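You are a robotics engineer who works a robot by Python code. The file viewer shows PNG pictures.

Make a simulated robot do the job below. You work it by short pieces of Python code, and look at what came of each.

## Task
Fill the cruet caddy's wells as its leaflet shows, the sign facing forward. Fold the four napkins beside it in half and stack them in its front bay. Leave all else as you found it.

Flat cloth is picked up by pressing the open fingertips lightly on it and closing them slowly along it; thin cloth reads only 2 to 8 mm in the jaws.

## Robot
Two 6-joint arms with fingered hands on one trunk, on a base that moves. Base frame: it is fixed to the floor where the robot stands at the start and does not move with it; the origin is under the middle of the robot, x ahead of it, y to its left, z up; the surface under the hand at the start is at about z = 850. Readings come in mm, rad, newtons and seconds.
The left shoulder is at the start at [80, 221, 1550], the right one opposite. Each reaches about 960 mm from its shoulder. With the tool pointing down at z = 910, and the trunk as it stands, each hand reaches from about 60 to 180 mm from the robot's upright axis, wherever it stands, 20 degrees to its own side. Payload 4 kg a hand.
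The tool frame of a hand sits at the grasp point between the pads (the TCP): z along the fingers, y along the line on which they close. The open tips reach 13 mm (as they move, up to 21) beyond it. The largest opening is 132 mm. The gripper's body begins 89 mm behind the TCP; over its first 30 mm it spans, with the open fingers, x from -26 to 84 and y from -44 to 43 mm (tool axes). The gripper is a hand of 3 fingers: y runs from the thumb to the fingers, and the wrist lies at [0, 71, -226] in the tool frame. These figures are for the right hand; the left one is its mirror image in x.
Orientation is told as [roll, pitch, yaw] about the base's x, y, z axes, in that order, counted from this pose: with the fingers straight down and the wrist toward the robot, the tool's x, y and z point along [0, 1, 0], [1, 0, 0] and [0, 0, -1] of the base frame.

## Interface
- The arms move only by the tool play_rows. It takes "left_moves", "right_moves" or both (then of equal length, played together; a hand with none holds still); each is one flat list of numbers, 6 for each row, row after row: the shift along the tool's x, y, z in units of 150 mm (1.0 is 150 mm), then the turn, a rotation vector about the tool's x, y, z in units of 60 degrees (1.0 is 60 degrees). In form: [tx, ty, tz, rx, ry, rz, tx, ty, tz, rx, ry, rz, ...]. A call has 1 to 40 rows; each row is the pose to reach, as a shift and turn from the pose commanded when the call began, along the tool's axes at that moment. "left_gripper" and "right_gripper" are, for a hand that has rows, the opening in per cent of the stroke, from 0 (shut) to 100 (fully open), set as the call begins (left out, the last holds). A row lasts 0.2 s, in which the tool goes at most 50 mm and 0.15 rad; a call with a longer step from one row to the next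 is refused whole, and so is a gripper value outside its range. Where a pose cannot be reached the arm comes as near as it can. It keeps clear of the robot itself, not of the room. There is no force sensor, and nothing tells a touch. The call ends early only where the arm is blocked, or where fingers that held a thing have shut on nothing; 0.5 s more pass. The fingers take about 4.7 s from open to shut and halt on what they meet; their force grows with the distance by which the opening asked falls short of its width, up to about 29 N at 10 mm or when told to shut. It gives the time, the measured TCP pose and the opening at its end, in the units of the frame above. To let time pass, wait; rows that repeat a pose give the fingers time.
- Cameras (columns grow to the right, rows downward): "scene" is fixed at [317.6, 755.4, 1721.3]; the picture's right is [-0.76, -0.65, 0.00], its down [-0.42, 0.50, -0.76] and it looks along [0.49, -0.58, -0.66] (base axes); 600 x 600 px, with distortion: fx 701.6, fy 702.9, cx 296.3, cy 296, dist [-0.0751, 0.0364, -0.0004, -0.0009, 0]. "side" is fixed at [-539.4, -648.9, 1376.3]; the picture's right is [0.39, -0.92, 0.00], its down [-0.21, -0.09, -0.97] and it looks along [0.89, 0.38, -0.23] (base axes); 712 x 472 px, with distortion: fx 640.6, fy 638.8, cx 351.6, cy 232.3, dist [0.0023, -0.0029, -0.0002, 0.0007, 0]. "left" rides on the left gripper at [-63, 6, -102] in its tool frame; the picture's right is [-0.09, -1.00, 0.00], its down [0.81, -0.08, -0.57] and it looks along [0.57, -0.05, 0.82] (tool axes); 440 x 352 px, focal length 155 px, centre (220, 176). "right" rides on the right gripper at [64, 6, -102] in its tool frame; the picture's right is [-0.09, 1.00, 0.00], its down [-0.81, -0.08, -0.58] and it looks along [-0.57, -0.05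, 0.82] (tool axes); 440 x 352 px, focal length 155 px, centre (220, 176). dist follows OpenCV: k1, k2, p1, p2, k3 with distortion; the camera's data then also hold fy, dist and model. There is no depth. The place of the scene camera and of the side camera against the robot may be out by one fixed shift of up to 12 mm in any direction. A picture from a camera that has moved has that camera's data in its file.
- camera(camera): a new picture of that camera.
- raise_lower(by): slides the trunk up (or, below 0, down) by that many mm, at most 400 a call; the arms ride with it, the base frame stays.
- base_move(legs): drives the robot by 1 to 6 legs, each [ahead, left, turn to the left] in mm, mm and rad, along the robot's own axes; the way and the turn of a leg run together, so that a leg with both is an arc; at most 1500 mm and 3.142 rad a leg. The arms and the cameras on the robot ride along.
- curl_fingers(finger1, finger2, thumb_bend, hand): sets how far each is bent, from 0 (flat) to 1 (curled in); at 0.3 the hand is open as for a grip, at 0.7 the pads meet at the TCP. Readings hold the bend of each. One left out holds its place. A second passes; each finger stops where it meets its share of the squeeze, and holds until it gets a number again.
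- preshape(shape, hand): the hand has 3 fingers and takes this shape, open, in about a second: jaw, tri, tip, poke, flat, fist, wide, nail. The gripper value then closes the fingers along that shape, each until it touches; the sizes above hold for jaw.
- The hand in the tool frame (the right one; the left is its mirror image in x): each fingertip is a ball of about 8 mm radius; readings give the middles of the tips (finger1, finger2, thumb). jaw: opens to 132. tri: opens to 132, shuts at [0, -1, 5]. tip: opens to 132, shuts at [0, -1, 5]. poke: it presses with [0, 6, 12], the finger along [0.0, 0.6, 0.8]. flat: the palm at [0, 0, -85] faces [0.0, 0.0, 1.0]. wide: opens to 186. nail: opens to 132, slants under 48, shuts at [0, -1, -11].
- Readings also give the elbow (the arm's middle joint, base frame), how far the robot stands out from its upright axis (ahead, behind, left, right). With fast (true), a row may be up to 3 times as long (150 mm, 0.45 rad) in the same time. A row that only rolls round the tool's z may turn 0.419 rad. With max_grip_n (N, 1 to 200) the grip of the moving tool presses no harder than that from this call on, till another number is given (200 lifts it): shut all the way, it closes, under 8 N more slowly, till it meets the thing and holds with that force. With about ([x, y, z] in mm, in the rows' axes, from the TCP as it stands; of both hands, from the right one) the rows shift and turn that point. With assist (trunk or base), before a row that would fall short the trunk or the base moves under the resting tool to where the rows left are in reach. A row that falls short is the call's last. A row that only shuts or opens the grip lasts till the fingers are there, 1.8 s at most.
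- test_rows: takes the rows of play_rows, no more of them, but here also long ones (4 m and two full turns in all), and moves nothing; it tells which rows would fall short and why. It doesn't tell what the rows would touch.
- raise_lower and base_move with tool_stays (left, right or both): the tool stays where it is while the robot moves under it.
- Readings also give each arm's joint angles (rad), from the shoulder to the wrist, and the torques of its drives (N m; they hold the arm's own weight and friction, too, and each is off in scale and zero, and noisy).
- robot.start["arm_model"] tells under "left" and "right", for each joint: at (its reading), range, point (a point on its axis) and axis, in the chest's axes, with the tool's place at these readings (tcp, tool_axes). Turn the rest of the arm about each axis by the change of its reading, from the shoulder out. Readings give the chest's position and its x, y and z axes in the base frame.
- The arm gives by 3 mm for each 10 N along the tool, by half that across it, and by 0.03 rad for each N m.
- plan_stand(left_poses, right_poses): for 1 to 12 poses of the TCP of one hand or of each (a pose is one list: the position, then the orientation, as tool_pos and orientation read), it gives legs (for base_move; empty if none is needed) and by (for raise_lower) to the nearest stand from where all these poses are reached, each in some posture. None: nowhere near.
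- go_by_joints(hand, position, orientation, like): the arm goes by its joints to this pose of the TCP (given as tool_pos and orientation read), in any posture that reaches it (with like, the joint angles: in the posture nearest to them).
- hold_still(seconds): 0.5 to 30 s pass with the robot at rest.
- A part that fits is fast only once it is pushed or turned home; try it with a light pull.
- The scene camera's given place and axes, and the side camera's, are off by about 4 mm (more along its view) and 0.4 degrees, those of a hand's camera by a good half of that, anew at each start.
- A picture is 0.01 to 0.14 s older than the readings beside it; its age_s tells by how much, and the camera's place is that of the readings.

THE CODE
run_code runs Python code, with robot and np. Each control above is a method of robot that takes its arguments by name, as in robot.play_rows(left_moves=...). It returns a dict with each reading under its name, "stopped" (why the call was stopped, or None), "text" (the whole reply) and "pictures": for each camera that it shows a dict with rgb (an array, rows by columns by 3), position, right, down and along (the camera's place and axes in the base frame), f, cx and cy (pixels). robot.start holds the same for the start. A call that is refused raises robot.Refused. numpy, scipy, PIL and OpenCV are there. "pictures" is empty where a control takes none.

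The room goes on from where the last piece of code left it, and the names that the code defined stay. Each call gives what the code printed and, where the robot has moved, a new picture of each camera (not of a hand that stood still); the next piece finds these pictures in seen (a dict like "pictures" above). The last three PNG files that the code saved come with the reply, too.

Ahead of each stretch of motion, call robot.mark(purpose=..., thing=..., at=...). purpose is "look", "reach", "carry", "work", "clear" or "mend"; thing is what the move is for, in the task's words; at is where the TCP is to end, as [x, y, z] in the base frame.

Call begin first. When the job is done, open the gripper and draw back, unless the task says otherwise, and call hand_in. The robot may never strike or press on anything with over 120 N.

Request:
begin()

```text
The code runs in /workdir/runs/start0.
clock: 0.0
left_tool_pos: [728.9, 220.8, 1019.3]
left_orientation: [0.0, -0.499, 0.0]
left_width: 131.9
left_shape: jaw
left_bend: [0.3, 0.3, 0.3]
left_fingertips: [[-12.0, 73.7, 4.7], [12.5, 74.1, 4.3], [0.4, -74.9, 4.2]]
left_joint angles: [0.0, 0.641, 0.0, 0.99, 0.0, -1.826, 0.0]
left_joint torques: [0.86, 21.35, 0.01, 6.71, -0.01, 0.03, -0.07]
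left_elbow: [334.0, 221.0, 1272.0]
right_tool_pos: [651.0, -205.8, 994.5]
right_orientation: [0.0, 0.0, 0.0]
right_width: 131.9
right_shape: jaw
right_bend: [0.3, 0.3, 0.3]
right_fingertips: [[12.1, 74.7, 5.3], [-12.3, 74.8, 5.1], [-0.2, -75.7, 4.6]]
right_joint angles: [-0.024, 0.885, 0.0, 0.447, 0.016, -2.025, 0.026]
right_joint torques: [-0.58, 22.62, -0.82, 5.67, 0.2, -0.41, -0.02]
right_elbow: [394.0, -213.0, 1341.0]
trunk travel left (down, up): [-802.0, 38.0]
robot x, y, heading: [-2.1, 0.4, -0.001]
stands out: [810.0, 290.0, 290.0, 290.0]
chest position: [5.9, 0.1, 1549.5]
chest axes: [[1.0, 0.0, -0.0038], [0.0, 1.0, -0.0001], [0.0038, 0.0001, 1.0]]
at 0 s; pictures: scene, right, left, side
```

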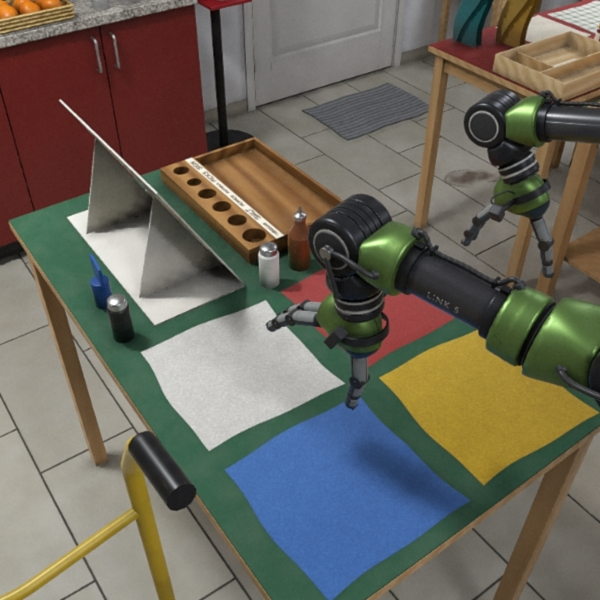

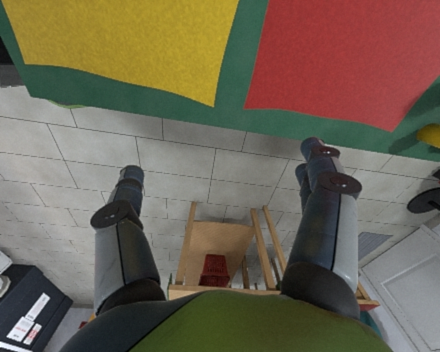

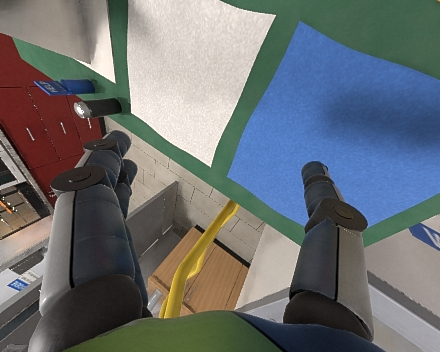

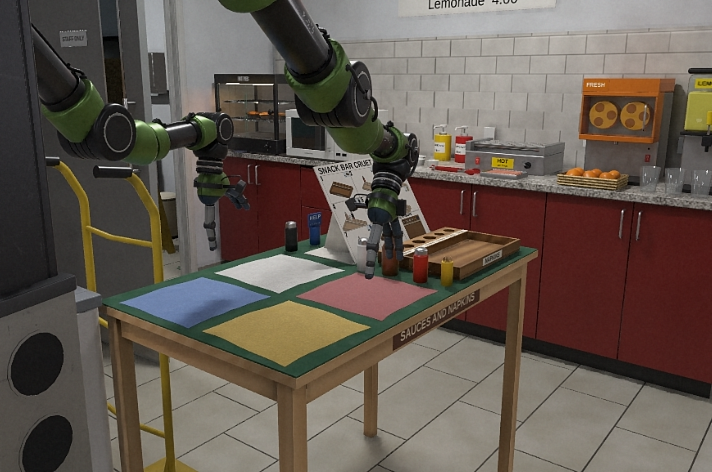

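```python
import numpy as np, cv2, json
from PIL import Image
S=robot.start
print(S.keys())
for k,v in S['pictures'].items():
    print(k,{a:(b if a!='rgb' else b.shape) for a,b in v.items()})
print(json.dumps(S['arm_model'],default=str)[:3000])
def crop(img,x0,y0,x1,y1,s,name):
    im=Image.fromarray(img[y0:y1,x0:x1]).resize(((x1-x0)*s,(y1-y0)*s),Image.LANCZOS); im.save(name)
crop(S['pictures']['side']['rgb'],270,140,550,340,4,'a.png')
crop(S['pictures']['scene']['rgb'],40,90,380,360,3,'b.png')
```

```text
dict_keys(['stopped', 'text', 'clock', 'left_tool_pos', 'left_orientation', 'left_width', 'left_shape', 'left_bend', 'left_fingertips', 'left_joint angles', 'left_joint torques', 'left_elbow', 'right_tool_pos', 'right_orientation', 'right_width', 'right_shape', 'right_bend', 'right_fingertips', 'right_joint angles', 'right_joint torques', 'right_elbow', 'trunk travel left (down, up)', 'robot x, y, heading', 'stands out', 'chest position', 'chest axes', 'pictures', 'arm_model'])
scene {'position': array([ 317.6,  755.4, 1721.3]), 'right': array([-0.7626, -0.6469,  0.    ]), 'down': array([-0.4241,  0.4999, -0.7551]), 'along': array([ 0.4885, -0.5759, -0.6556]), 'f': 701.6, 'cx': 296.3, 'cy': 296.0, 'fy': 702.9, 'dist': array([-0.0751,  0.0364, -0.0004, -0.0009,  0.    ]), 'model': 'radial', 'age_s': 0.028, 'rgb': (600, 600, 3)}
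right {'position': array([ 657.6, -142.8, 1096.1]), 'right': array([ 9.957e-01, -9.250e-02, -5.000e-04]), 'down': array([-0.0754, -0.8144,  0.5754]), 'along': array([-0.0537, -0.5729, -0.8179]), 'f': 154.6, 'cx': 220.0, 'cy': 176.0, 'age_s': 0.03, 'rgb': (352, 440, 3)}
left {'position': array([ 685.2,  156.6, 1111.8]), 'right': array([-0.8744, -0.0927, -0.4762]), 'down': array([-0.3415,  0.8147,  0.4686]), 'along': array([ 0.3445,  0.5724, -0.7441]), 'f': 154.6, 'cx': 220.0, 'cy': 176.0, 'age_s': 0.038, 'rgb': (352, 440, 3)}
side {'position': array([-539.4, -648.9, 1376.3]), 'right': array([ 0.3931, -0.9195,  0.    ]), 'down': array([-0.2144, -0.0916, -0.9724]), 'along': array([ 0.8942,  0.3822, -0.2332]), 'f': 640.6, 'cx': 351.6, 'cy': 232.3, 'fy': 638.8, 'dist': array([ 0.0023, -0.0029, -0.0002,  0.0007,  0.    ]), 'model': 'radial', 'age_s': 0.046, 'rgb': (472, 712, 3)}
{"left": {"at": [0.00017, 0.64019, 0.0, 0.98995, 0.00052, -1.82492, -0.0007], "range": [[-1.8675, 1.8675], [-1.15192, 2.16421], [0.0, 0.0], [0.03491, 2.56563], [-2.86234, 2.86234], [-2.00713, 2.00713], [-3.00197, 3.00197]], "point": [[73.7, 220.7, 104.0], [74.1, 220.7, 0.4], [141.6, 220.8, -89.5], [329.6, 220.8, -276.6], [441.2, 220.8, -307.6], [673.3, 220.9, -292.9], [660.0, 220.8, -361.7]], "axis": [[-0.0038, -0.0001, 1.0], [0.0002, -1.0, -0.0001], [0.0, 0.0, 0.0], [0.0002, -1.0, -0.0001], [-0.998, -0.0002, -0.0631], [0.0001, -1.0, 0.0004], [0.1899, 0.0004, 0.9818]], "slides": [false, false, false, false, false, false, false], "tcp": [721.0, 220.7, -524.5], "tool_axes": [[0.0005, 1.0, -0.0005], [0.8742, -0.0002, 0.4856], [0.4856, -0.0007, -0.8742]]}, "right": {"at": [-0.02356, 0.88418, 0.0, 0.44593, 0.01658, -2.02406, 0.02601], "range": [[-1.8675, 1.8675], [-1.15192, 2.16421], [0.0, 0.0], [0.03491, 2.56563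], [-2.86234, 2.86234], [-2.00713, 2.00713], [-3.00197, 3.00197]], "point": [[73.7, -220.9, 104.0], [74.1, -220.9, 0.4], [161.3, -218.8, -70.6], [388.8, -213.5, -206.7], [486.3, -211.2, -269.3], [712.3, -205.8, -323.8], [667.7, -205.8, -377.8]], "axis": [[0.0038, 0.0001, -1.0], [0.0236, -0.9997, 0.0], [0.0, 0.0, 0.0], [0.0236, -0.9997, 0.0], [0.9718, 0.023, -0.2346], [0.0198, -0.9997, -0.0161], [-0.6367, -0.0002, -0.7711]], "slides": [false, false, false, false, false, false, false], "tcp": [643.4, -205.9, -550.0], "tool_axes": [[0.0003, 1.0, -0.0005], [1.0, -0.0003, 0.0079], [0.0079, -0.0005, -1.0]]}}
at 0 s; pictures: a.png, b.png
```

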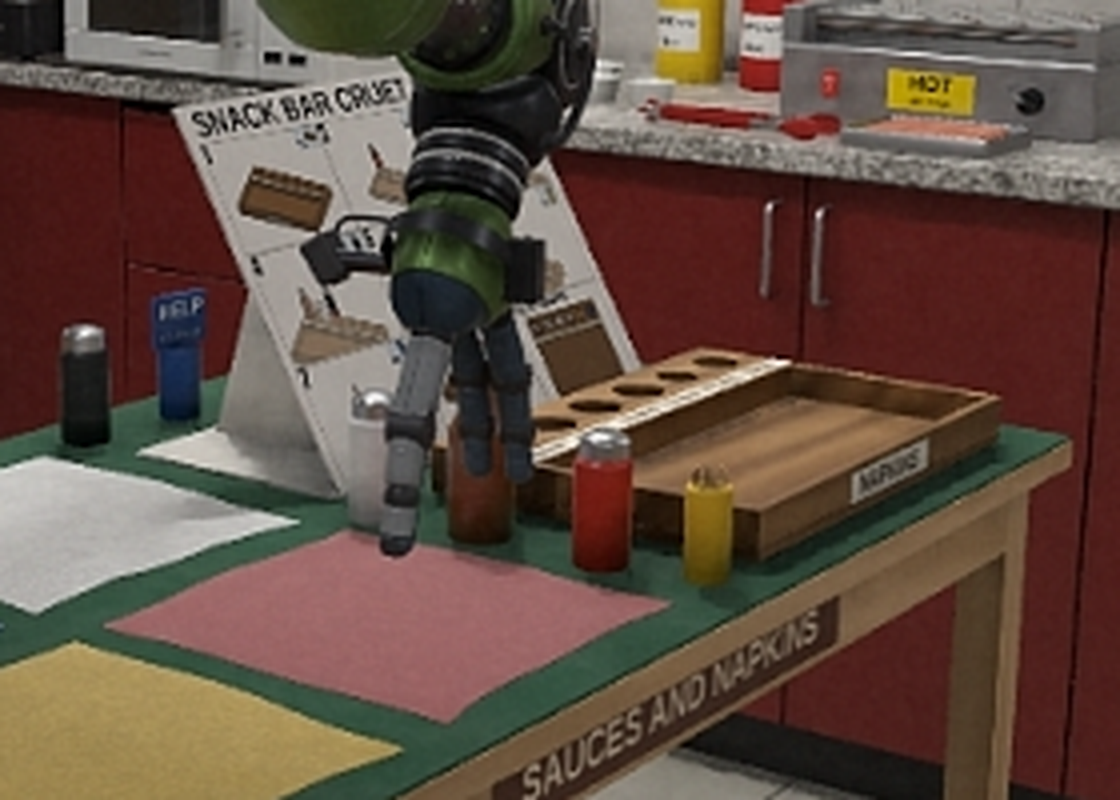

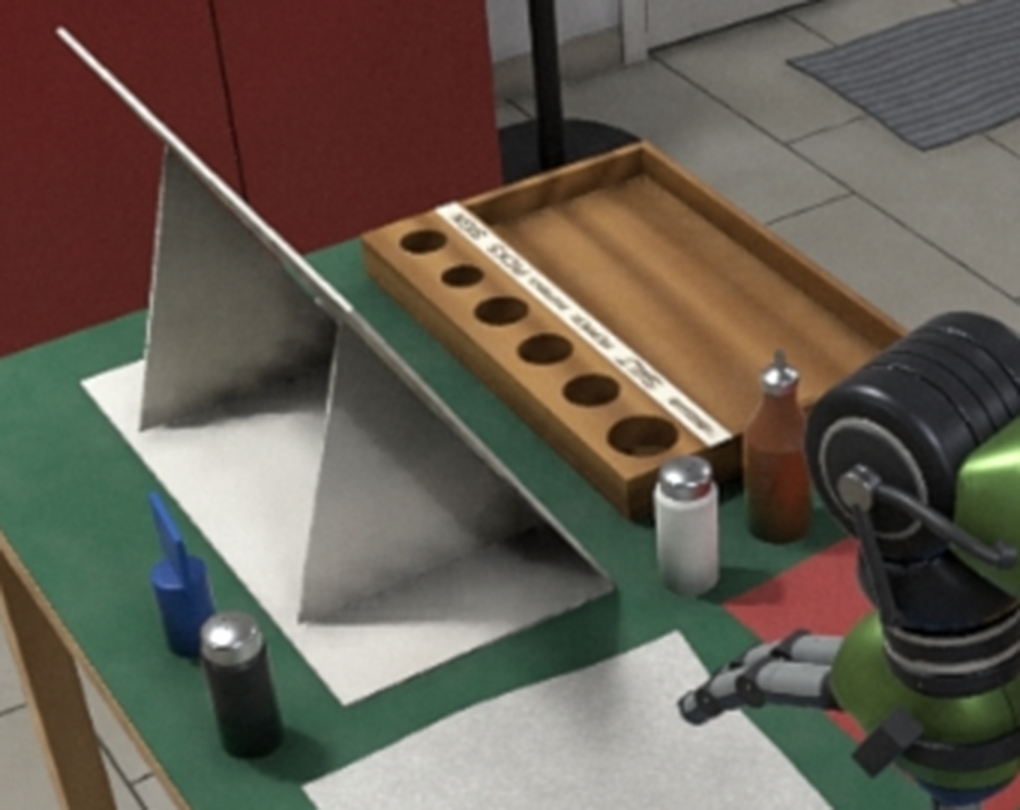

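```python
from scipy.spatial.transform import Rotation as Rot
def ray(c,u,v):
    fx=c['f']; fy=c.get('fy',fx)
    if 'dist' in c:
        K=np.array([[fx,0,c['cx']],[0,fy,c['cy']],[0,0,1]])
        p=cv2.undistortPoints(np.array([[[u,v]]],float),K,np.array(c['dist'],float))[0,0]
    else: p=np.array([(u-c['cx'])/fx,(v-c['cy'])/fy])
    d=np.array(c['right'])*p[0]+np.array(c['down'])*p[1]+np.array(c['along'])
    return np.array(c['position'],float),d/np.linalg.norm(d)
def onz(c,u,v,z):
    o,d=ray(c,u,v); return o+d*(z-o[2])/d[2]
def proj(c,P):
    P=np.atleast_2d(np.array(P,float))-np.array(c['position'])
    X=np.stack([P@np.array(c['right']),P@np.array(c['down']),P@np.array(c['along'])],1)
    x=X[:,0]/X[:,2]; y=X[:,1]/X[:,2]
    if 'dist' in c:
        k1,k2,p1,p2,k3=c['dist']; r2=x*x+y*y; f=1+k1*r2+k2*r2*r2+k3*r2**3
        x,y=x*f+2*p1*x*y+p2*(r2+2*x*x), y*f+p1*(r2+2*y*y)+2*p2*x*y
    return np.stack([c['f']*x+c['cx'],c.get('fy',c['f'])*y+c['cy']],1)
def tri(obs):
    A=np.zeros((3,3)); b=np.zeros(3); rs=[]
    for c,u,v in obs:
        o,d=ray(c,u,v); M=np.eye(3)-np.outer(d,d); A+=M; b+=M@o; rs.append((o,M))
    P=np.linalg.solve(A,b); return P,[round(float(np.linalg.norm(M@(P-o))),1) for o,M in rs]
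np.set_printoptions(precision=1,suppress=True,linewidth=160)
P0=S['pictures']; sc,sd,lf,rt=P0['scene'],P0['side'],P0['left'],P0['right']
def cropg(img,x0,y0,x1,y1,s,name,step=20):
    im=np.array(Image.fromarray(img[y0:y1,x0:x1]).resize(((x1-x0)*s,(y1-y0)*s),Image.BICUBIC))
    im=np.ascontiguousarray(im)
    for x in range((x0//step+1)*step,x1,step):
        X=int((x-x0+0.5)*s); cv2.line(im,(X,0),(X,8),(255,255,0),1); cv2.putText(im,str(x),(X-12,20),0,0.4,(255,255,0),1)
    for y in range((y0//step+1)*step,y1,step):
        Y=int((y-y0+0.5)*s); cv2.line(im,(0,Y),(8,Y),(255,255,0),1); cv2.putText(im,str(y),(10,Y+4),0,0.4,(255,255,0),1)
    Image.fromarray(im).save(name)
cropg(sd['rgb'],90,230,460,400,3,'a.png')
cropg(sc['rgb'],120,260,600,600,2,'b.png')
cropg(rt['rgb'],0,0,440,352,3,'c.png')
```

```text
at 0 s; pictures: a.png, b.png, c.png
```

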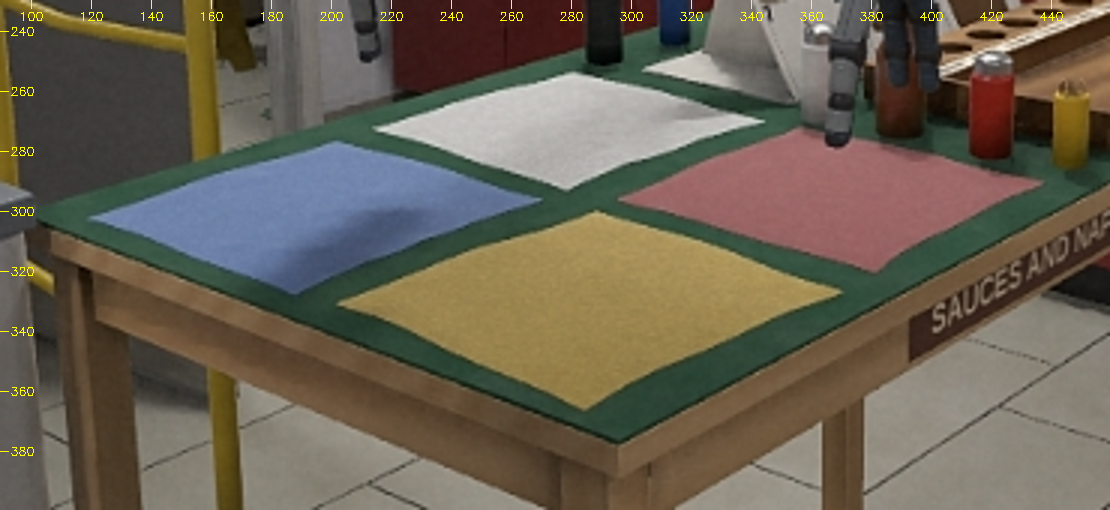

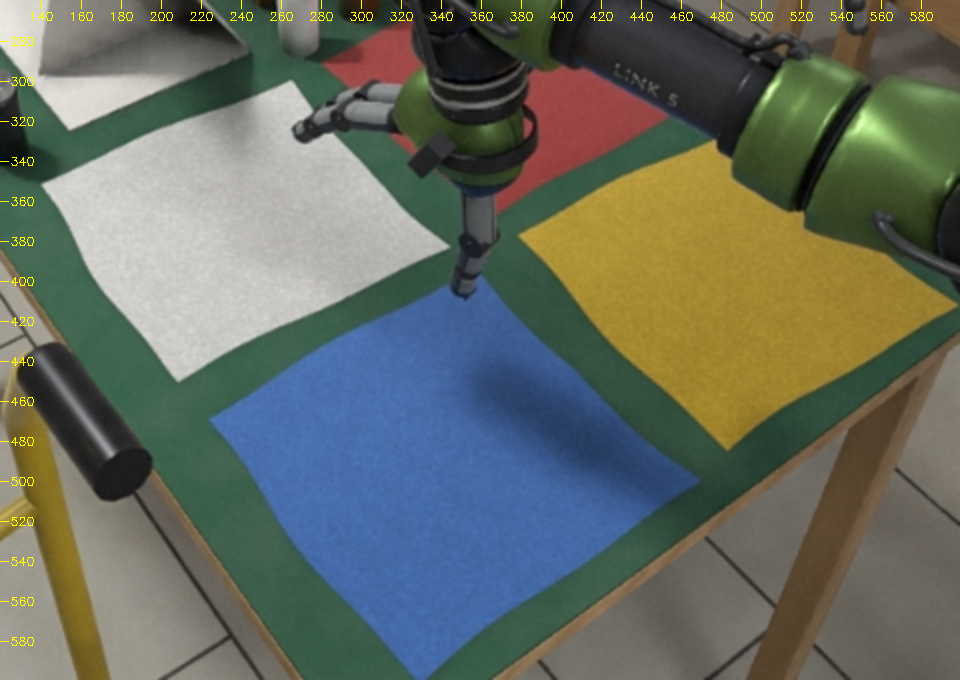

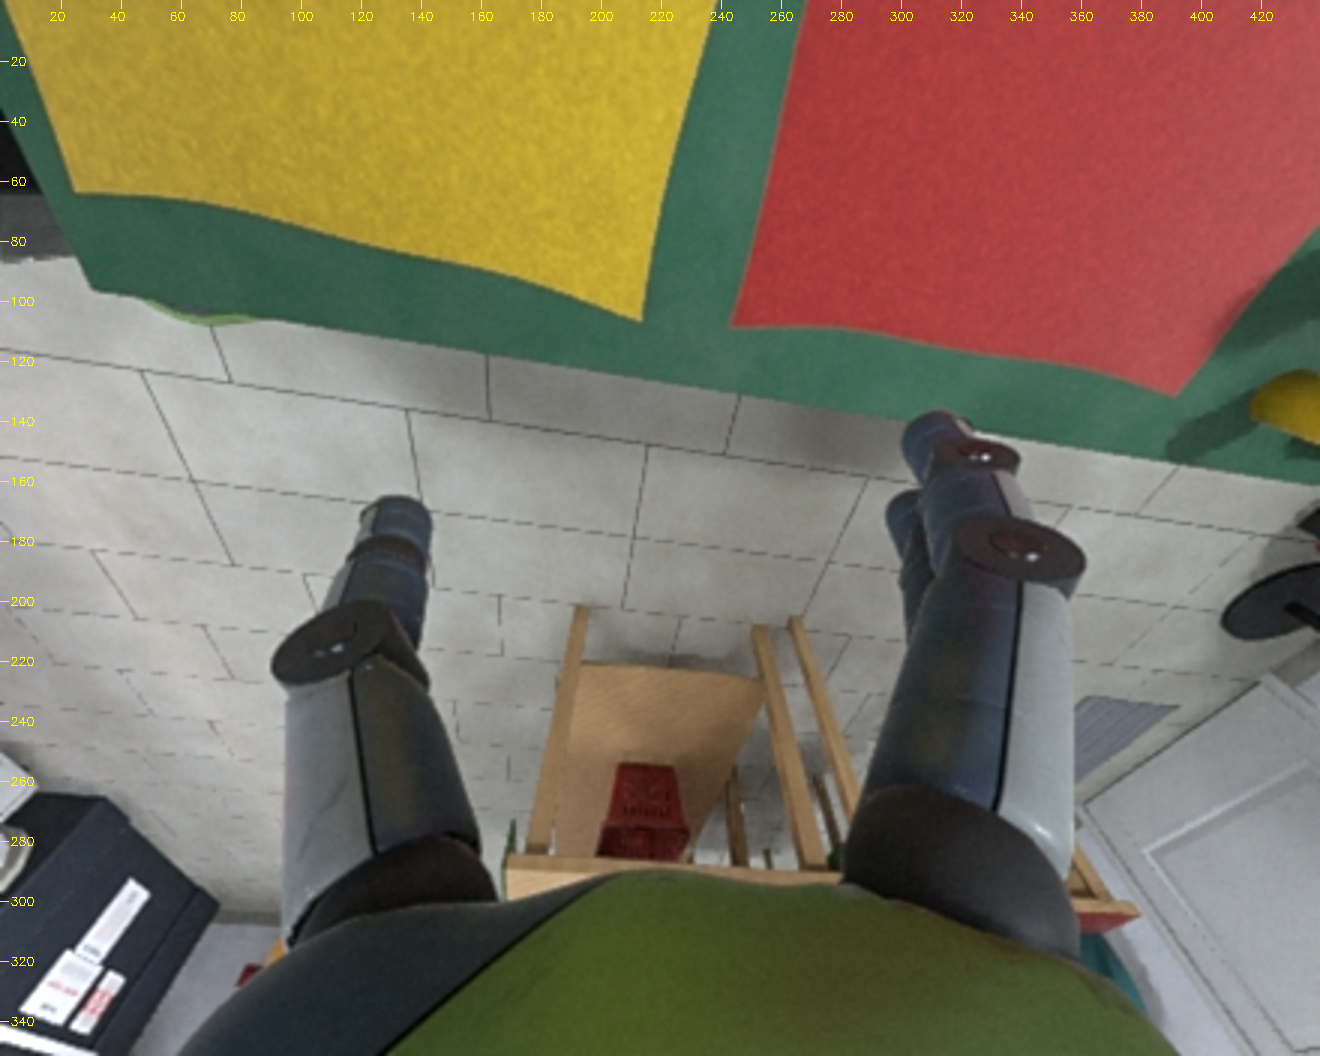

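```python
def cp(X,Y,x0,y0,s): return (x0+(X+0.5)/s-0.5, y0+(Y+0.5)/s-0.5)
D=lambda X,Y:(sd,)+cp(X,Y,90,230,3)
C=lambda X,Y:(sc,)+cp(X,Y,120,260,2)
Rr=lambda X,Y:(rt,)+cp(X,Y,0,0,3)
Lf=lambda u,v:(lf,u,v)
pts={'w++':[C(41,185),D(577,72)],'w+-':[C(291,80),D(766,121)],'w--':[C(450,246),D(568,190),Lf(276,15)],'w-+':[C(178,382),D(374,129),Lf(211,166)],
'b++':[C(210,419),D(337,141),Lf(227,176)],'b+-':[D(543,200),Lf(300,21)],'b--':[C(700,481),D(298,294)],'b-+':[C(424,682),D(89,218)],
'y++':[C(518,235),D(598,211)],'y-+':[C(728,450),D(337,304)],'y--':[C(958,306),D(586,409),Rr(75,191)],'y+-':[D(842,292),Rr(642,321)],
'r--':[D(877,272),Rr(731,326)],'r+-':[D(1043,183),Rr(1176,395)],'r++':[C(322,63),D(802,128)],'r-+':[D(617,200)],
'tab--':[D(619,442),Rr(92,290)]}
for k,o in pts.items():
    print(k, tri(o) if len(o)>1 else '', [onz(*x,850)[:2] for x in o])
print('table', onz(sc,9,221,850), onz(sd,538,250,850), onz(sd,102,303,850))
# second table etc
print('other table leg',onz(sc,421,228,0), onz(sc,520,280,0), 'stand',onz(sc,225,143,0))
print('table leg', onz(sc,100,463,0), onz(sd,370,437,0))
print('rt legs',onz(rt,194,202,0),onz(rt,253,209,0),onz(rt,265,206,0))
```

```text
w++ (array([1079.4,  276.5,  859.1]), [8.9, 8.9]) [array([1077.4,  279.4]), array([1132.8,  299.9])]
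w+- (array([1004.9,   35.6,  858.6]), [6.9, 6.9]) [array([1004.4,   36. ]), array([1049.9,   50.7])]
w-- (array([758.8, 104.1, 860.6]), [7.4, 6.6, 5.8]) [array([763.5, 105.3]), array([800.9, 123.3]), array([756.7,  98.9])]
w-+ (array([834.3, 344.4, 857.8]), [6.9, 9.7, 8.6]) [array([836.8, 348.4]), array([883. , 375.4]), array([831.6, 340.7])]
b++ (array([791.7, 353.3, 858.6]), [6.5, 8.8, 8.0]) [array([794.8, 356.6]), array([838.6, 384.7]), array([789.5, 350.9])]
b+- (array([725.9, 105.7, 866.9]), [2.2, 2.2]) [array([770.4, 129.7]), array([727.2, 104.2])]
b-- (array([491.6, 171. , 860.1]), [5.3, 5.3]) [array([489.5, 168.8]), array([520.9, 188.4])]
b-+ (array([550.1, 413.7, 863.8]), [5.2, 5.2]) [array([549.5, 411.9]), array([588.1, 444. ])]
y++ (array([728.4,  59.7, 859.2]), [6.1, 6.1]) [array([727.4,  58.7]), array([764.4,  74.8])]
y-+ (array([488.8, 135.3, 859.6]), [4.9, 4.9]) [array([486.9, 132.8]), array([516.3, 151. ])]
y-- (array([ 411.9, -109.9,  855.8]), [6.6, 6.2, 6.2]) [array([ 409.7, -106.8]), array([434.8, -96.2]), array([ 407.5, -115.4])]
y+- (array([ 644.5, -186.3,  865.2]), [0.3, 0.3]) [array([ 679.4, -172.3]), array([ 643.7, -189.4])]
r-- (array([ 686.4, -194.4,  865.8]), [2.1, 2.1]) [array([ 726.6, -181.7]), array([ 687.4, -195.8])]
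r+- (array([ 915.6, -251.1,  865.9]), [6.0, 6.0]) [array([ 975.9, -239. ]), array([ 925.9, -252.8])]
r++ (array([999.6,  -2.4, 857.9]), [7.0, 7.0]) [array([998.4,  -1.3]), array([1042.5,   10.8])]
r-+  [array([794.6,  73.3])]
tab-- (array([ 389.3, -147.9,  856.7]), [3.8, 3.8]) [array([ 402.4, -136.8]), array([ 384.4, -151.6])]
table [1607.7  206.2  850. ] [1488.9 -421.7  850. ] [567.9 479.  850. ]
other table leg [ 1481.2 -1431.4     0. ] [ 1000.  -1389.3     0. ] stand [ 2629.4 -1416.9     0. ]
table leg [1556.1  193.     0. ] [1574.5  176.     0. ]
rt legs [  302.1 -1198.2     0. ] [  882.7 -1351.3     0. ] [ 1001.3 -1318.8     0. ]
at 0 s; pictures: none, as the robot has not moved
```

```python
a=onz(*Rr(92,290),850); b=onz(*Rr(1318,486),850); print(a,b,np.degrees(np.arctan2(*(b-a)[[1,0]])))
a=onz(sc,9,221,850); b=onz(sc,270,600,850); print(a,b,np.degrees(np.arctan2(*(a-b)[[1,0]])))
TH=np.radians(-14.7)
def ortho(c,z,xr,yr,s,name=None,grid=100,frame=None):
    # picture: right = +x, up = +y in the given frame (origin, angle)
    xs=np.arange(xr[0],xr[1],1/s); ys=np.arange(yr[1],yr[0],-1/s)
    X,Y=np.meshgrid(xs,ys)
    if frame is not None:
        o,t=frame; Xw=o[0]+np.cos(t)*X-np.sin(t)*Y; Yw=o[1]+np.sin(t)*X+np.cos(t)*Y
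    else: Xw,Yw=X,Y
    P=np.stack([Xw.ravel(),Yw.ravel(),np.full(X.size,z)],1)
    uv=proj(c,P).astype(np.float32)
    dep=(P-np.array(c['position']))@np.array(c['along'])
    uv[dep<1]=-100
    if 'dist' in c:
        Q=P-np.array(c['position']); r=np.hypot(Q@np.array(c['right']),Q@np.array(c['down']))/np.maximum(dep,1); uv[r>0.9]=-100
    im=cv2.remap(c['rgb'],uv[:,0].reshape(X.shape),uv[:,1].reshape(X.shape),cv2.INTER_CUBIC)
    im=np.ascontiguousarray(im); raw=im.copy()
    if grid:
        ov=im.copy()
        for x in np.arange(np.ceil(xr[0]/grid)*grid,xr[1],grid):
            Xp=int(round((x-xr[0])*s)); cv2.line(ov,(Xp,0),(Xp,im.shape[0]),(0,255,255),1)
        for y in np.arange(np.ceil(yr[0]/grid)*grid,yr[1],grid):
            Yp=int(round((yr[1]-y)*s)); cv2.line(ov,(0,Yp),(im.shape[1],Yp),(0,255,255),1)
        im=cv2.addWeighted(im,0.7,ov,0.3,0)
        for x in np.arange(np.ceil(xr[0]/grid)*grid,xr[1],grid):
            cv2.putText(im,str(int(x)),(int((x-xr[0])*s)+2,12),0,0.4,(255,255,0),1)
        for y in np.arange(np.ceil(yr[0]/grid)*grid,yr[1],grid):
            cv2.putText(im,str(int(y)),(2,int((yr[1]-y)*s)-2),0,0.4,(255,255,0),1)
    if name: Image.fromarray(im).save(name)
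    return raw if not grid else im
FT=(np.array([385.,-151.]),TH)
ortho(sc,850,(-50,1200),(-80,700),1,'a.png',frame=FT)
ortho(rt,0,(-1500,2000),(-2000,300),0.35,'b.png',grid=250,frame=FT)
ortho(sc,0,(-500,2600),(-2000,1200),0.35,'c.png',grid=250,frame=FT)
```

```text
[ 384.4 -151.6  850. ] [1042.5 -320.2  850. ] -14.368408902283488
[1607.7  206.2  850. ] [610.2 462.  850. ] -14.385341459565312
at 0 s; pictures: a.png, b.png, c.png
```

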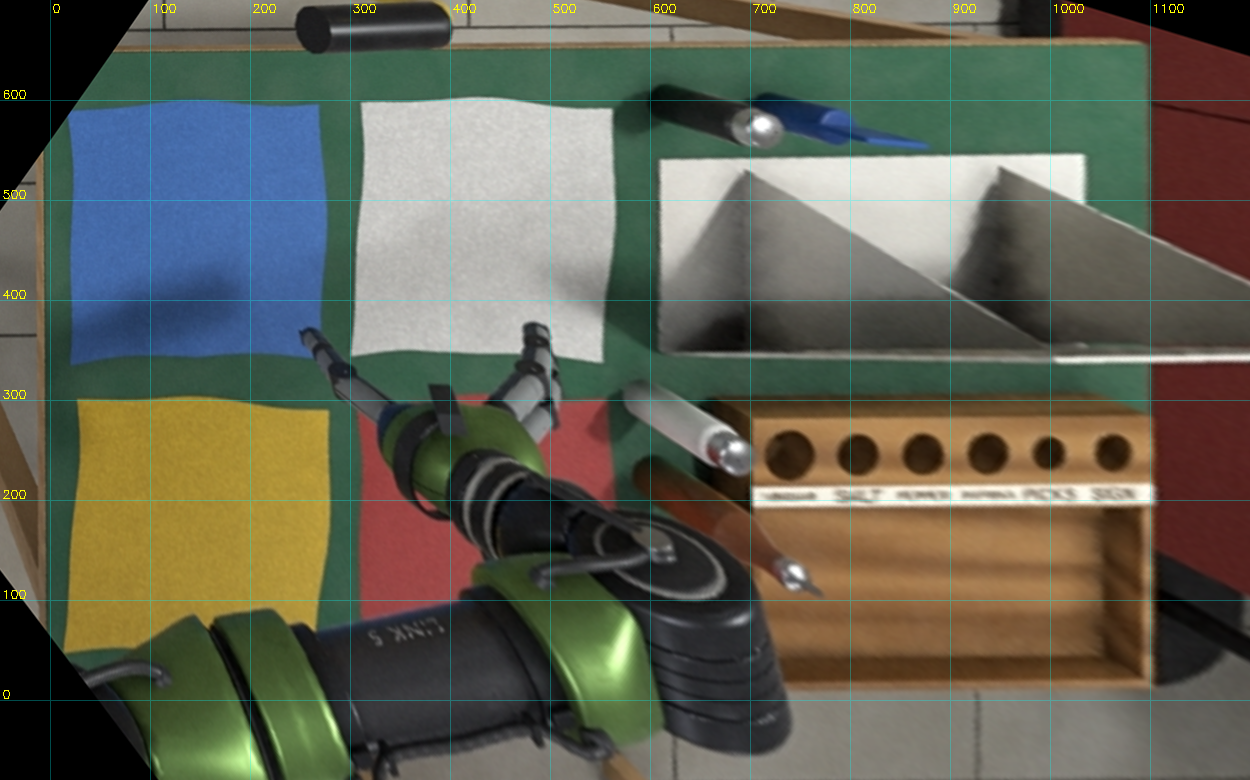

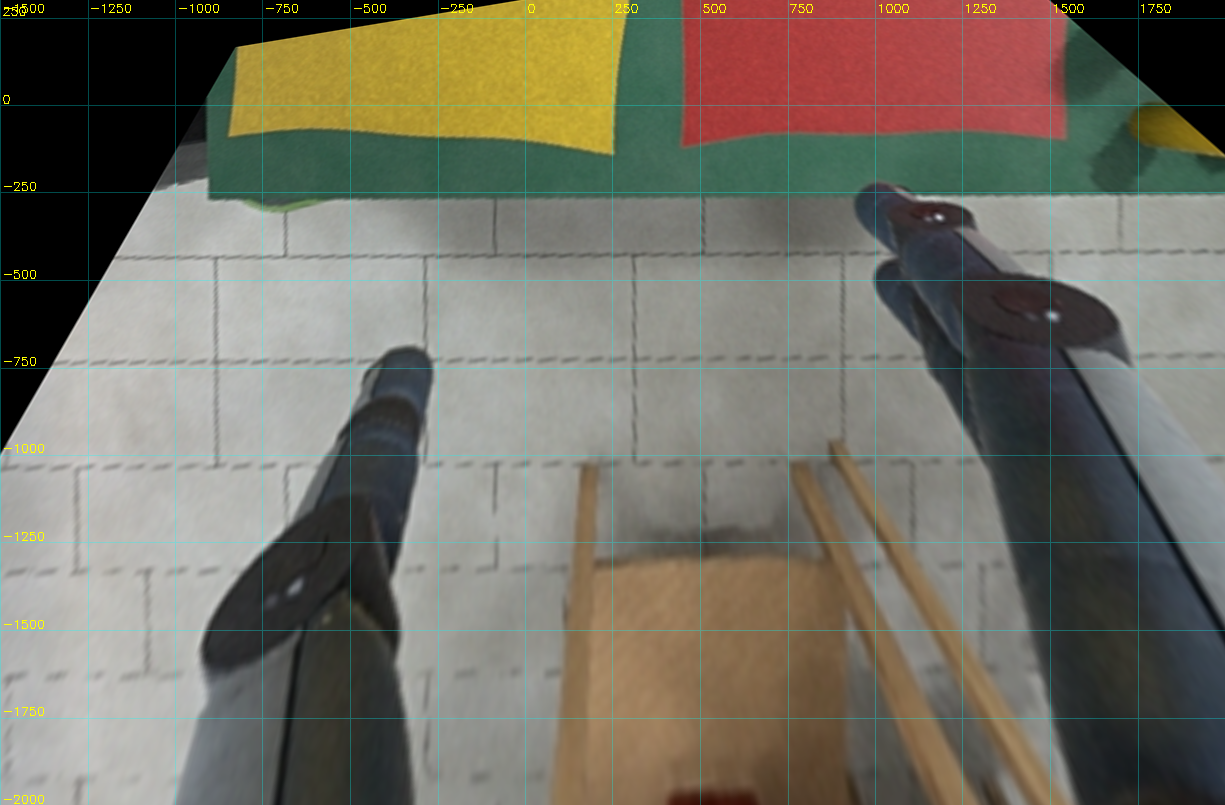

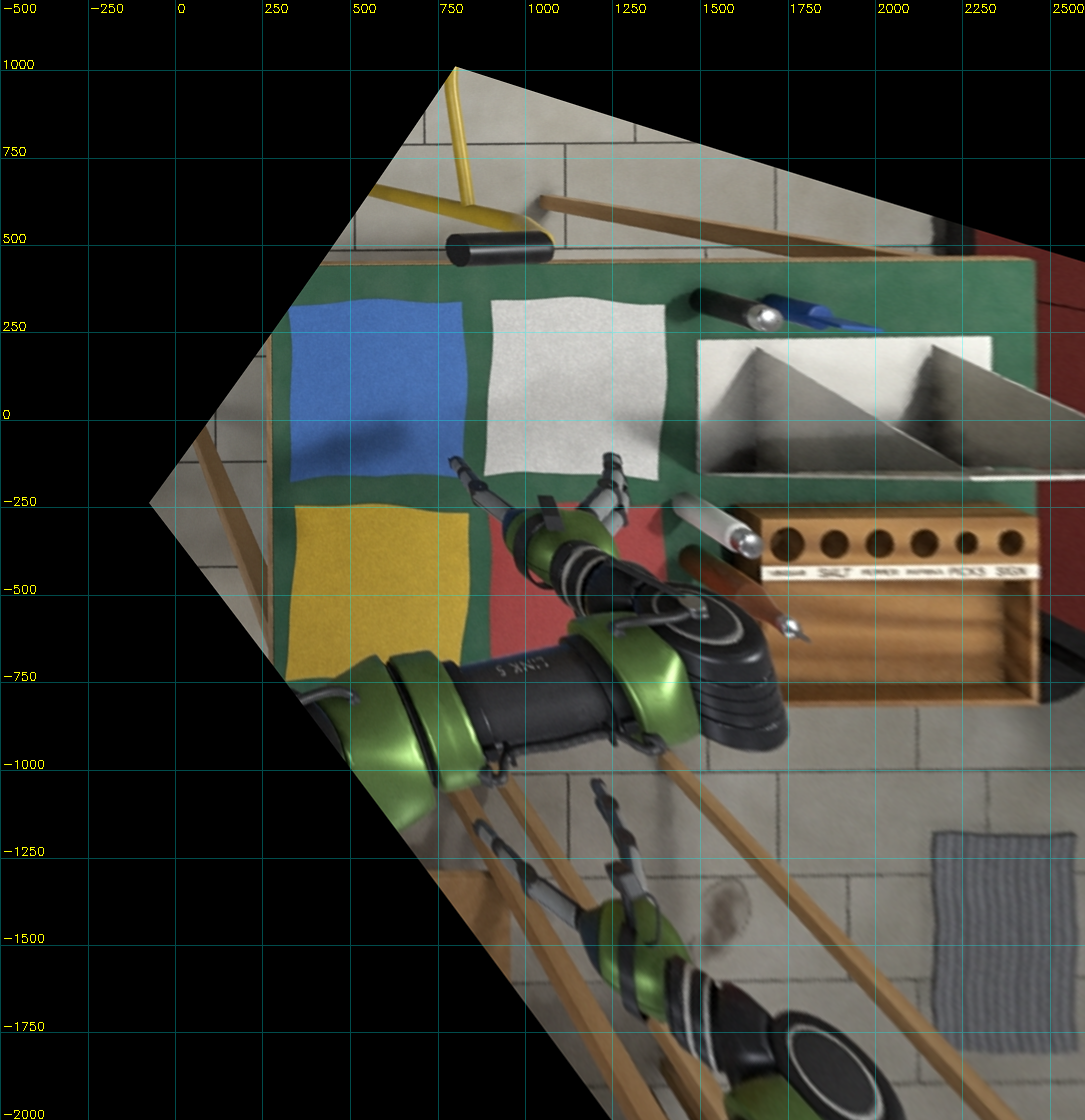

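```python
TH=np.radians(-14.38); FT=(np.array([385.,-151.]),TH)
RT=Rot.from_rotvec([0,0,TH]).as_matrix(); OT=np.array([385.,-151.,0])
def T2B(p): return np.array(p,float)@RT.T+OT
def B2T(p): return (np.array(p,float)-OT)@RT
cropg(sd['rgb'],275,150,465,300,6,'a.png',10)
cropg(sc['rgb'],70,170,330,350,5,'b.png',10)
cropg(sd['rgb'],0,0,260,472,2,'c.png',20)
```

```text
at 0 s; pictures: a.png, b.png, c.png
```

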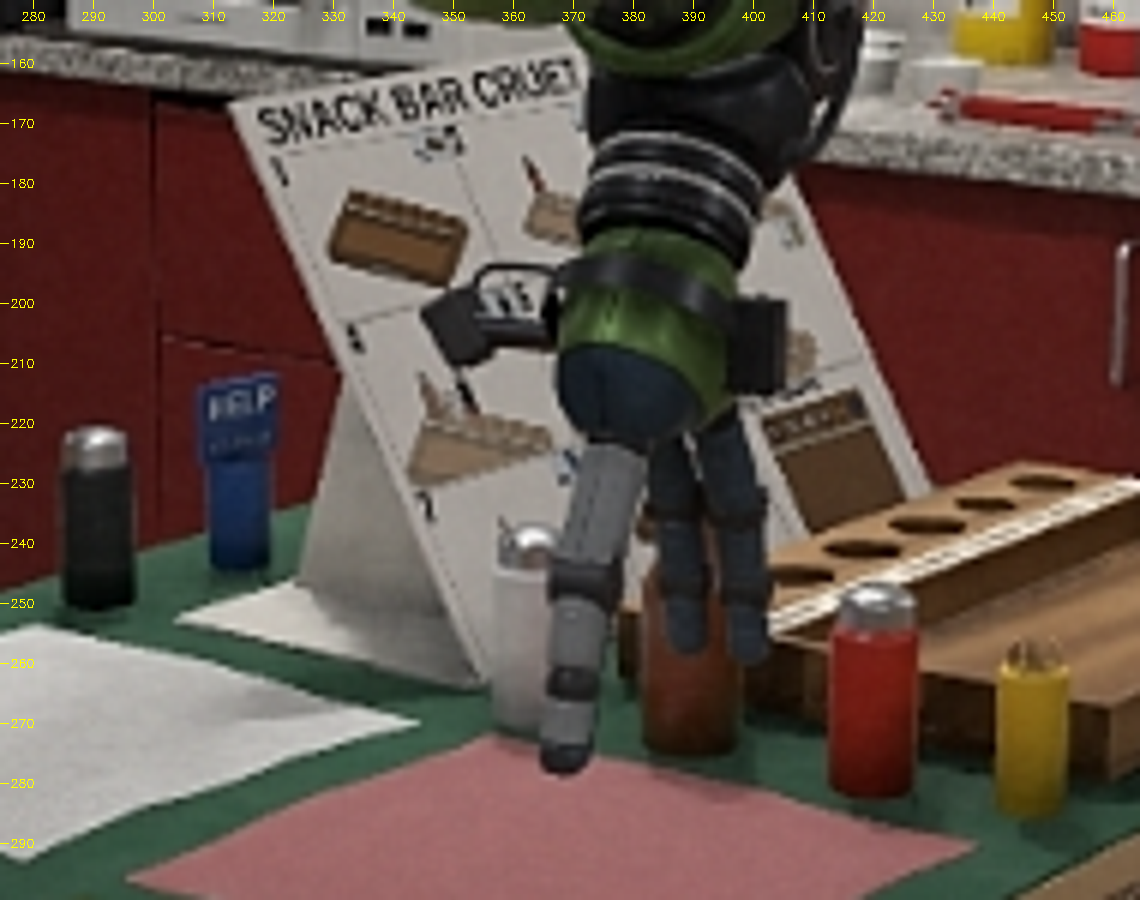

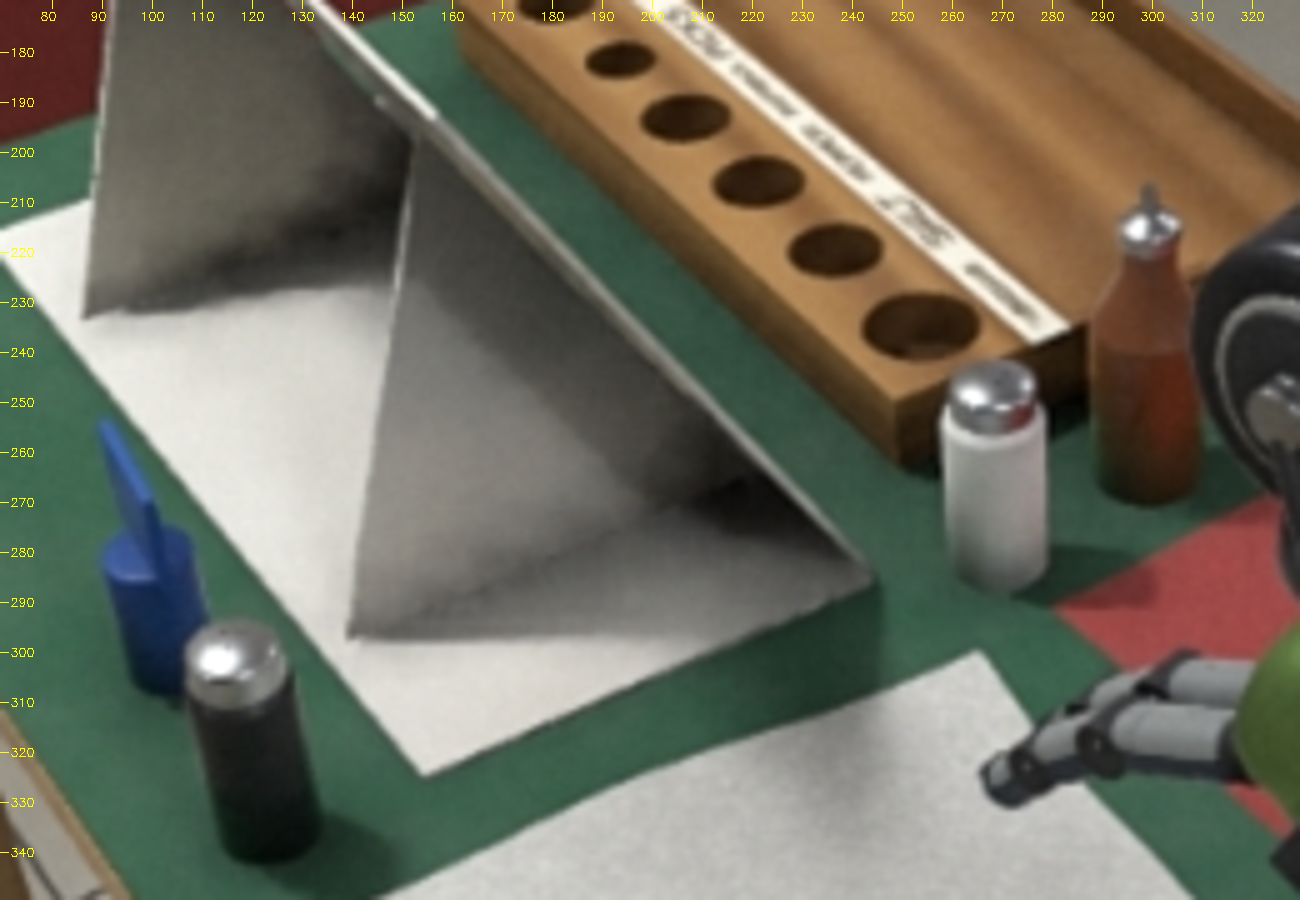

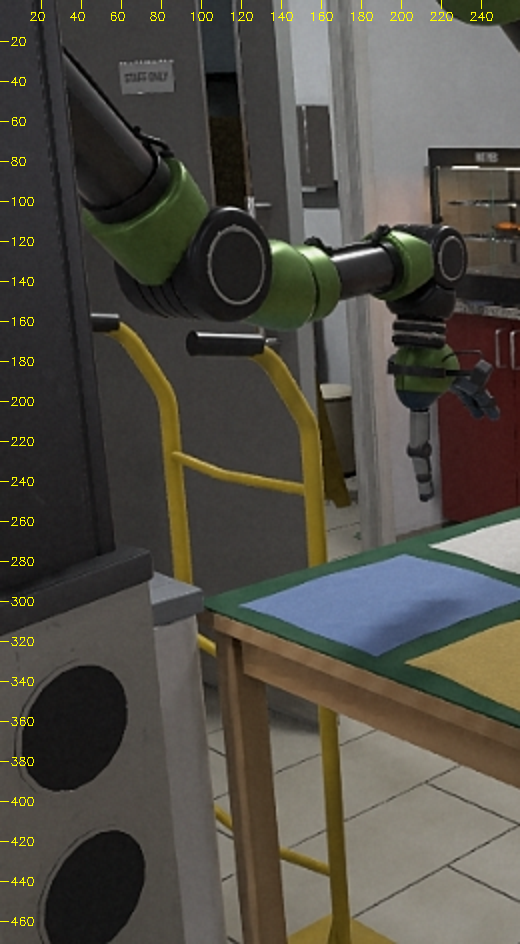

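```python
from scipy.optimize import least_squares
R0=np.array([[0,1,0],[1,0,0],[0,0,-1.]]).T
def ori2R(o): return Rot.from_euler('xyz',o).as_matrix()@R0
def R2ori(R): return Rot.from_matrix(R@R0.T).as_euler('xyz')
def tips(r,h): return np.array(r[h+'_tool_pos'])+np.array(r[h+'_fingertips'])@ori2R(r[h+'_orientation']).T
print(ori2R(S['left_orientation']).T*100)
for h in ['left','right']:
    print(h,tips(S,h),proj(sc,tips(S,h)),proj(sd,tips(S,h)),proj(P0[h],tips(S,h)))
def adj(c,x):
    c=dict(c); R=Rot.from_rotvec(x[3:6]).as_matrix()
    c['position']=np.array(c['position'])+x[:3]
    for k in ['right','down','along']: c[k]=R@np.array(c[k])
    return c
def overlay(c,P,box,s,name,col=(255,0,255)):
    x0,y0,x1,y1=box
    im=np.ascontiguousarray(np.array(Image.fromarray(c['rgb'][y0:y1,x0:x1]).resize(((x1-x0)*s,(y1-y0)*s),Image.BICUBIC)))
    for u,v in proj(c,P):
        cv2.circle(im,(int((u-x0+0.5)*s),int((v-y0+0.5)*s)),2,col,-1)
    if name: Image.fromarray(im).save(name)
    return im
allt=np.vstack([tips(S,'left'),tips(S,'right')])
overlay(sc,allt,(250,200,580,430),4,'a.png'); overlay(sd,allt,(180,180,420,290),5,'b.png')
```

```text
[[  0.  100.    0. ]
 [ 87.8   0.   47.9]
 [ 47.9   0.  -87.8]]
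left [[ 795.9  208.8 1050.4]
 [ 796.   233.3 1051. ]
 [ 665.1  221.2  979.8]] [[288.4 317.7]
 [276.8 326.5]
 [354.8 401.9]] [[245.9 213.1]
 [237.5 212.1]
 [212.4 252.5]] [[121.5 143.3]
 [128.9 171.3]
 [309.7 173.1]]
right [[ 725.7 -193.7  989.2]
 [ 725.8 -218.1  989.4]
 [ 575.3 -206.   989.9]] [[468.6 242. ]
 [475.4 235.6]
 [551.1 273.4]] [[387.8 261.4]
 [398.4 262.5]
 [367.4 281.2]] [[319.3 141.5]
 [311.4 169.6]
 [127.8 171.8]]
at 0 s; pictures: a.png, b.png
```

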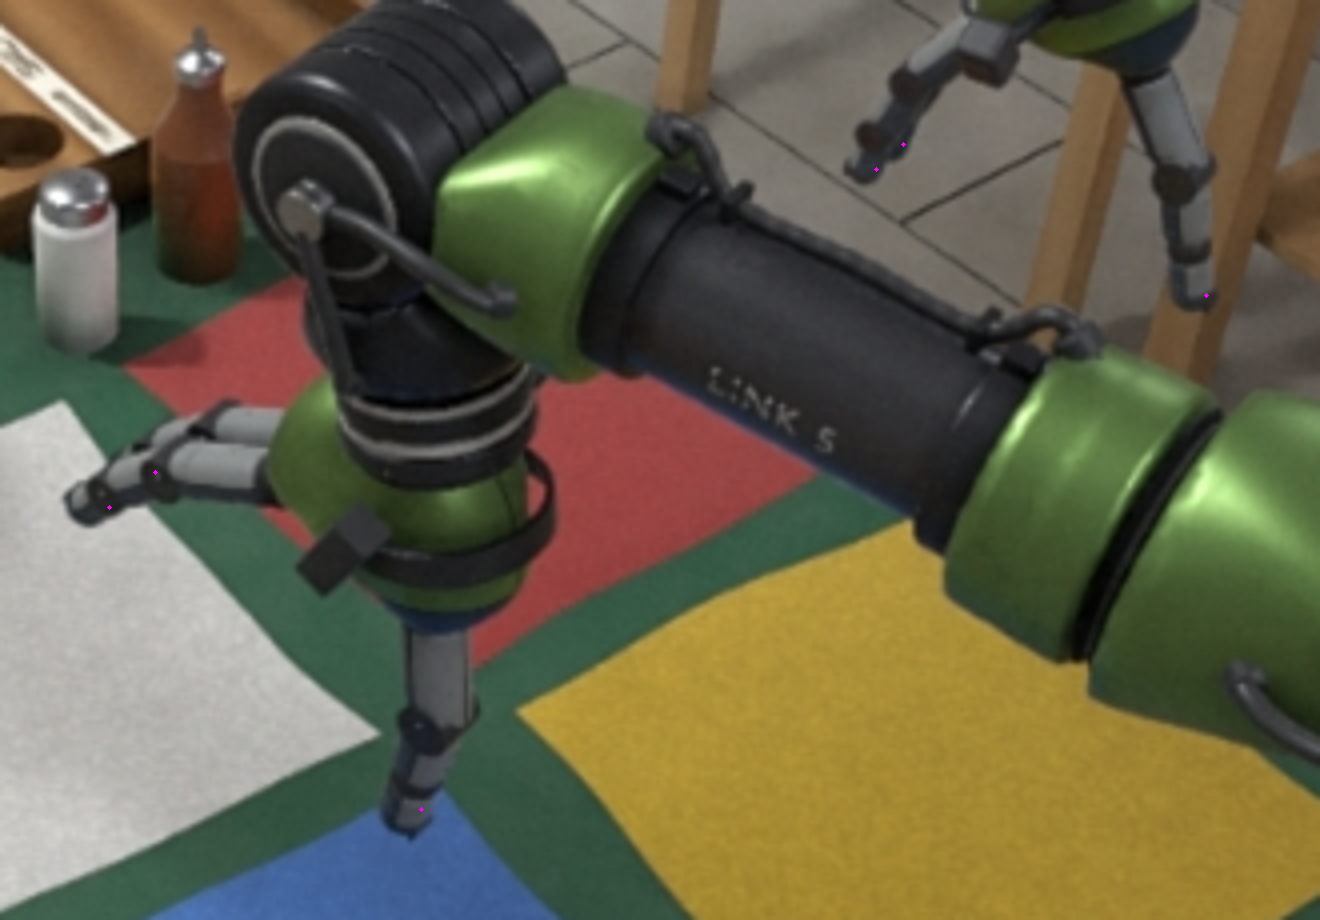

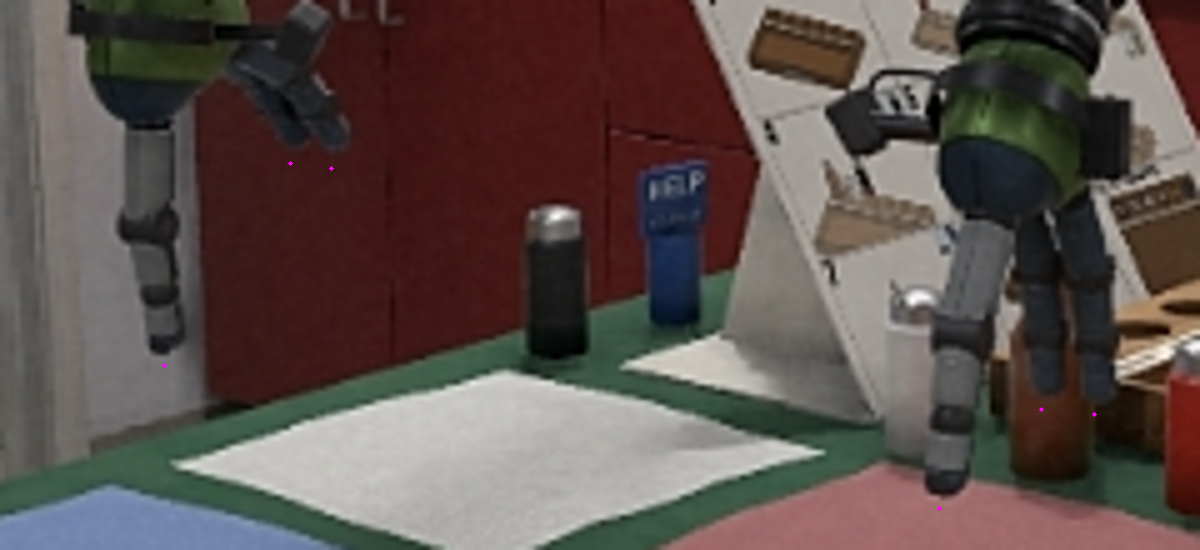

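```python
tl,tr=tips(S,'left'),tips(S,'right')
known=[('scene',tl[1],cp(86,504,250,200,4)),('scene',tl[2],cp(405,812,250,200,4)),('scene',tr[0],cp(862,165,250,200,4)),('scene',tr[2],cp(1193,290,250,200,4)),
('side',tl[0],cp(333,134,180,180,5)),('side',tl[1],cp(292,130,180,180,5)),('side',tl[2],cp(165,337,180,180,5)),('side',tr[0],cp(1047,378,180,180,5)),('side',tr[1],cp(1098,384,180,180,5)),('side',tr[2],cp(945,476,180,180,5))]
nm={id(sc):'scene',id(sd):'side',id(lf):'left',id(rt):'right'}
A2=lambda X,Y:(sd,)+cp(X,Y,275,150,6)
B2=lambda X,Y:(sc,)+cp(X,Y,70,170,5)
pts2={k:v for k,v in pts.items() if len(v)>1 and k!='b-+'}
pts2['lb-+']=[A2(174,622),B2(424,777)]
keys=list(pts2); cams=['scene','side','left','right']
def res(x):
    cs={n:adj(P0[n],x[6*i:6*i+6]) for i,n in enumerate(cams)}
    r=[]
    for i,n in enumerate(cams):
        sp,sr=(8,0.007) if i<2 else (2,0.004)
        r+=list(x[6*i:6*i+3]/sp)+list(x[6*i+3:6*i+6]/sr)
    for n,P,uv in known: r+=list((proj(cs[n],P)[0]-uv)/0.7)
    z=x[24]
    for j,k in enumerate(keys):
        P=[x[25+2*j],x[26+2*j],z]
        for c,u,v in pts2[k]: r+=list((proj(cs[nm[id(c)]],P)[0]-[u,v])/0.7)
    return np.array(r)
x0=np.concatenate([np.zeros(24),[850]]+[onz(*pts2[k][0],850)[:2] for k in keys])
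sol=least_squares(res,x0,x_scale=np.concatenate([[1,1,1,.001,.001,.001]*4,np.ones(len(x0)-24)]),loss='soft_l1')
for i,n in enumerate(cams): print(n,sol.x[6*i:6*i+3],sol.x[6*i+3:6*i+6]*1000)
print('z',sol.x[24],'rms',np.sqrt(np.mean(sol.fun**2)))
CAL={n:sol.x[6*i:6*i+6].copy() for i,n in enumerate(cams)}
scc,sdc=adj(sc,CAL['scene']),adj(sd,CAL['side'])
for j,k in enumerate(keys): print(k,B2T([sol.x[25+2*j],sol.x[26+2*j],0])[:2])
A3=lambda X,Y:(sdc,)+cp(X,Y,275,150,6)
B3=lambda X,Y:(scc,)+cp(X,Y,70,170,5)
for k,o in {'leaf top':[A3(229,103),B3(436,115)],'leaf bot':[A3(487,688),B3(876,580)],'pepper top':[A3(96,430),B3(236,655)],'salt top':[A3(533,530),B3(993,382)],'sign tl':[A3(199,385),B3(150,502)],'sign tr':[A3(277,374),B3(104,420)],'tri':[A3(298,582),B3(350,637)]}.items():
    P,e=tri(o); print(k,B2T(P),e)
```

```text
scene [ 2.8 -5.7 -9.5] [-3.6  0.7 -5.3]
side [ 3.   2.1 -5.4] [-4.4  5.7  1.4]
left [ 0.8  0.9 -0.8] [ 0.3 -0.5  0.4]
right [0.4 3.7 2. ] [ 1.5  0.4 -2.6]
z 850.5163023027592 rms 0.49279738175102805
w++ [559.2 578.6]
w+- [547.6 327.3]
w-- [298.5 335.9]
w-+ [310.5 587.7]
b++ [267.6 585.9]
b+- [268.4 333.7]
b-- [ 20.7 331. ]
y++ [276.  282.3]
y-+ [ 26.7 295.8]
y-- [10.9 44.9]
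y+- [259.2  31.1]
r-- [303.9  35. ]
r+- [550.   38.7]
r++ [551.3 289.5]
tab-- [-3.7  3.3]
lb-+ [604.9 528.3]
leaf top [ 603.4  487.1 1114.6] [0.3, 0.3]
leaf bot [606.3 335.3 850.1] [1.2, 1.2]
pepper top [608.2 584.5 938.3] [2.1, 2.1]
salt top [585.2 293.1 938.2] [0.7, 0.7]
sign tl [683.5 580.3 950.6] [0.3, 0.3]
sign tr [739.1 574.3 948.4] [0.4, 0.4]
tri [686.2 517.1 855. ] [0.3, 0.3]
at 0 s; pictures: none, as the robot has not moved
```

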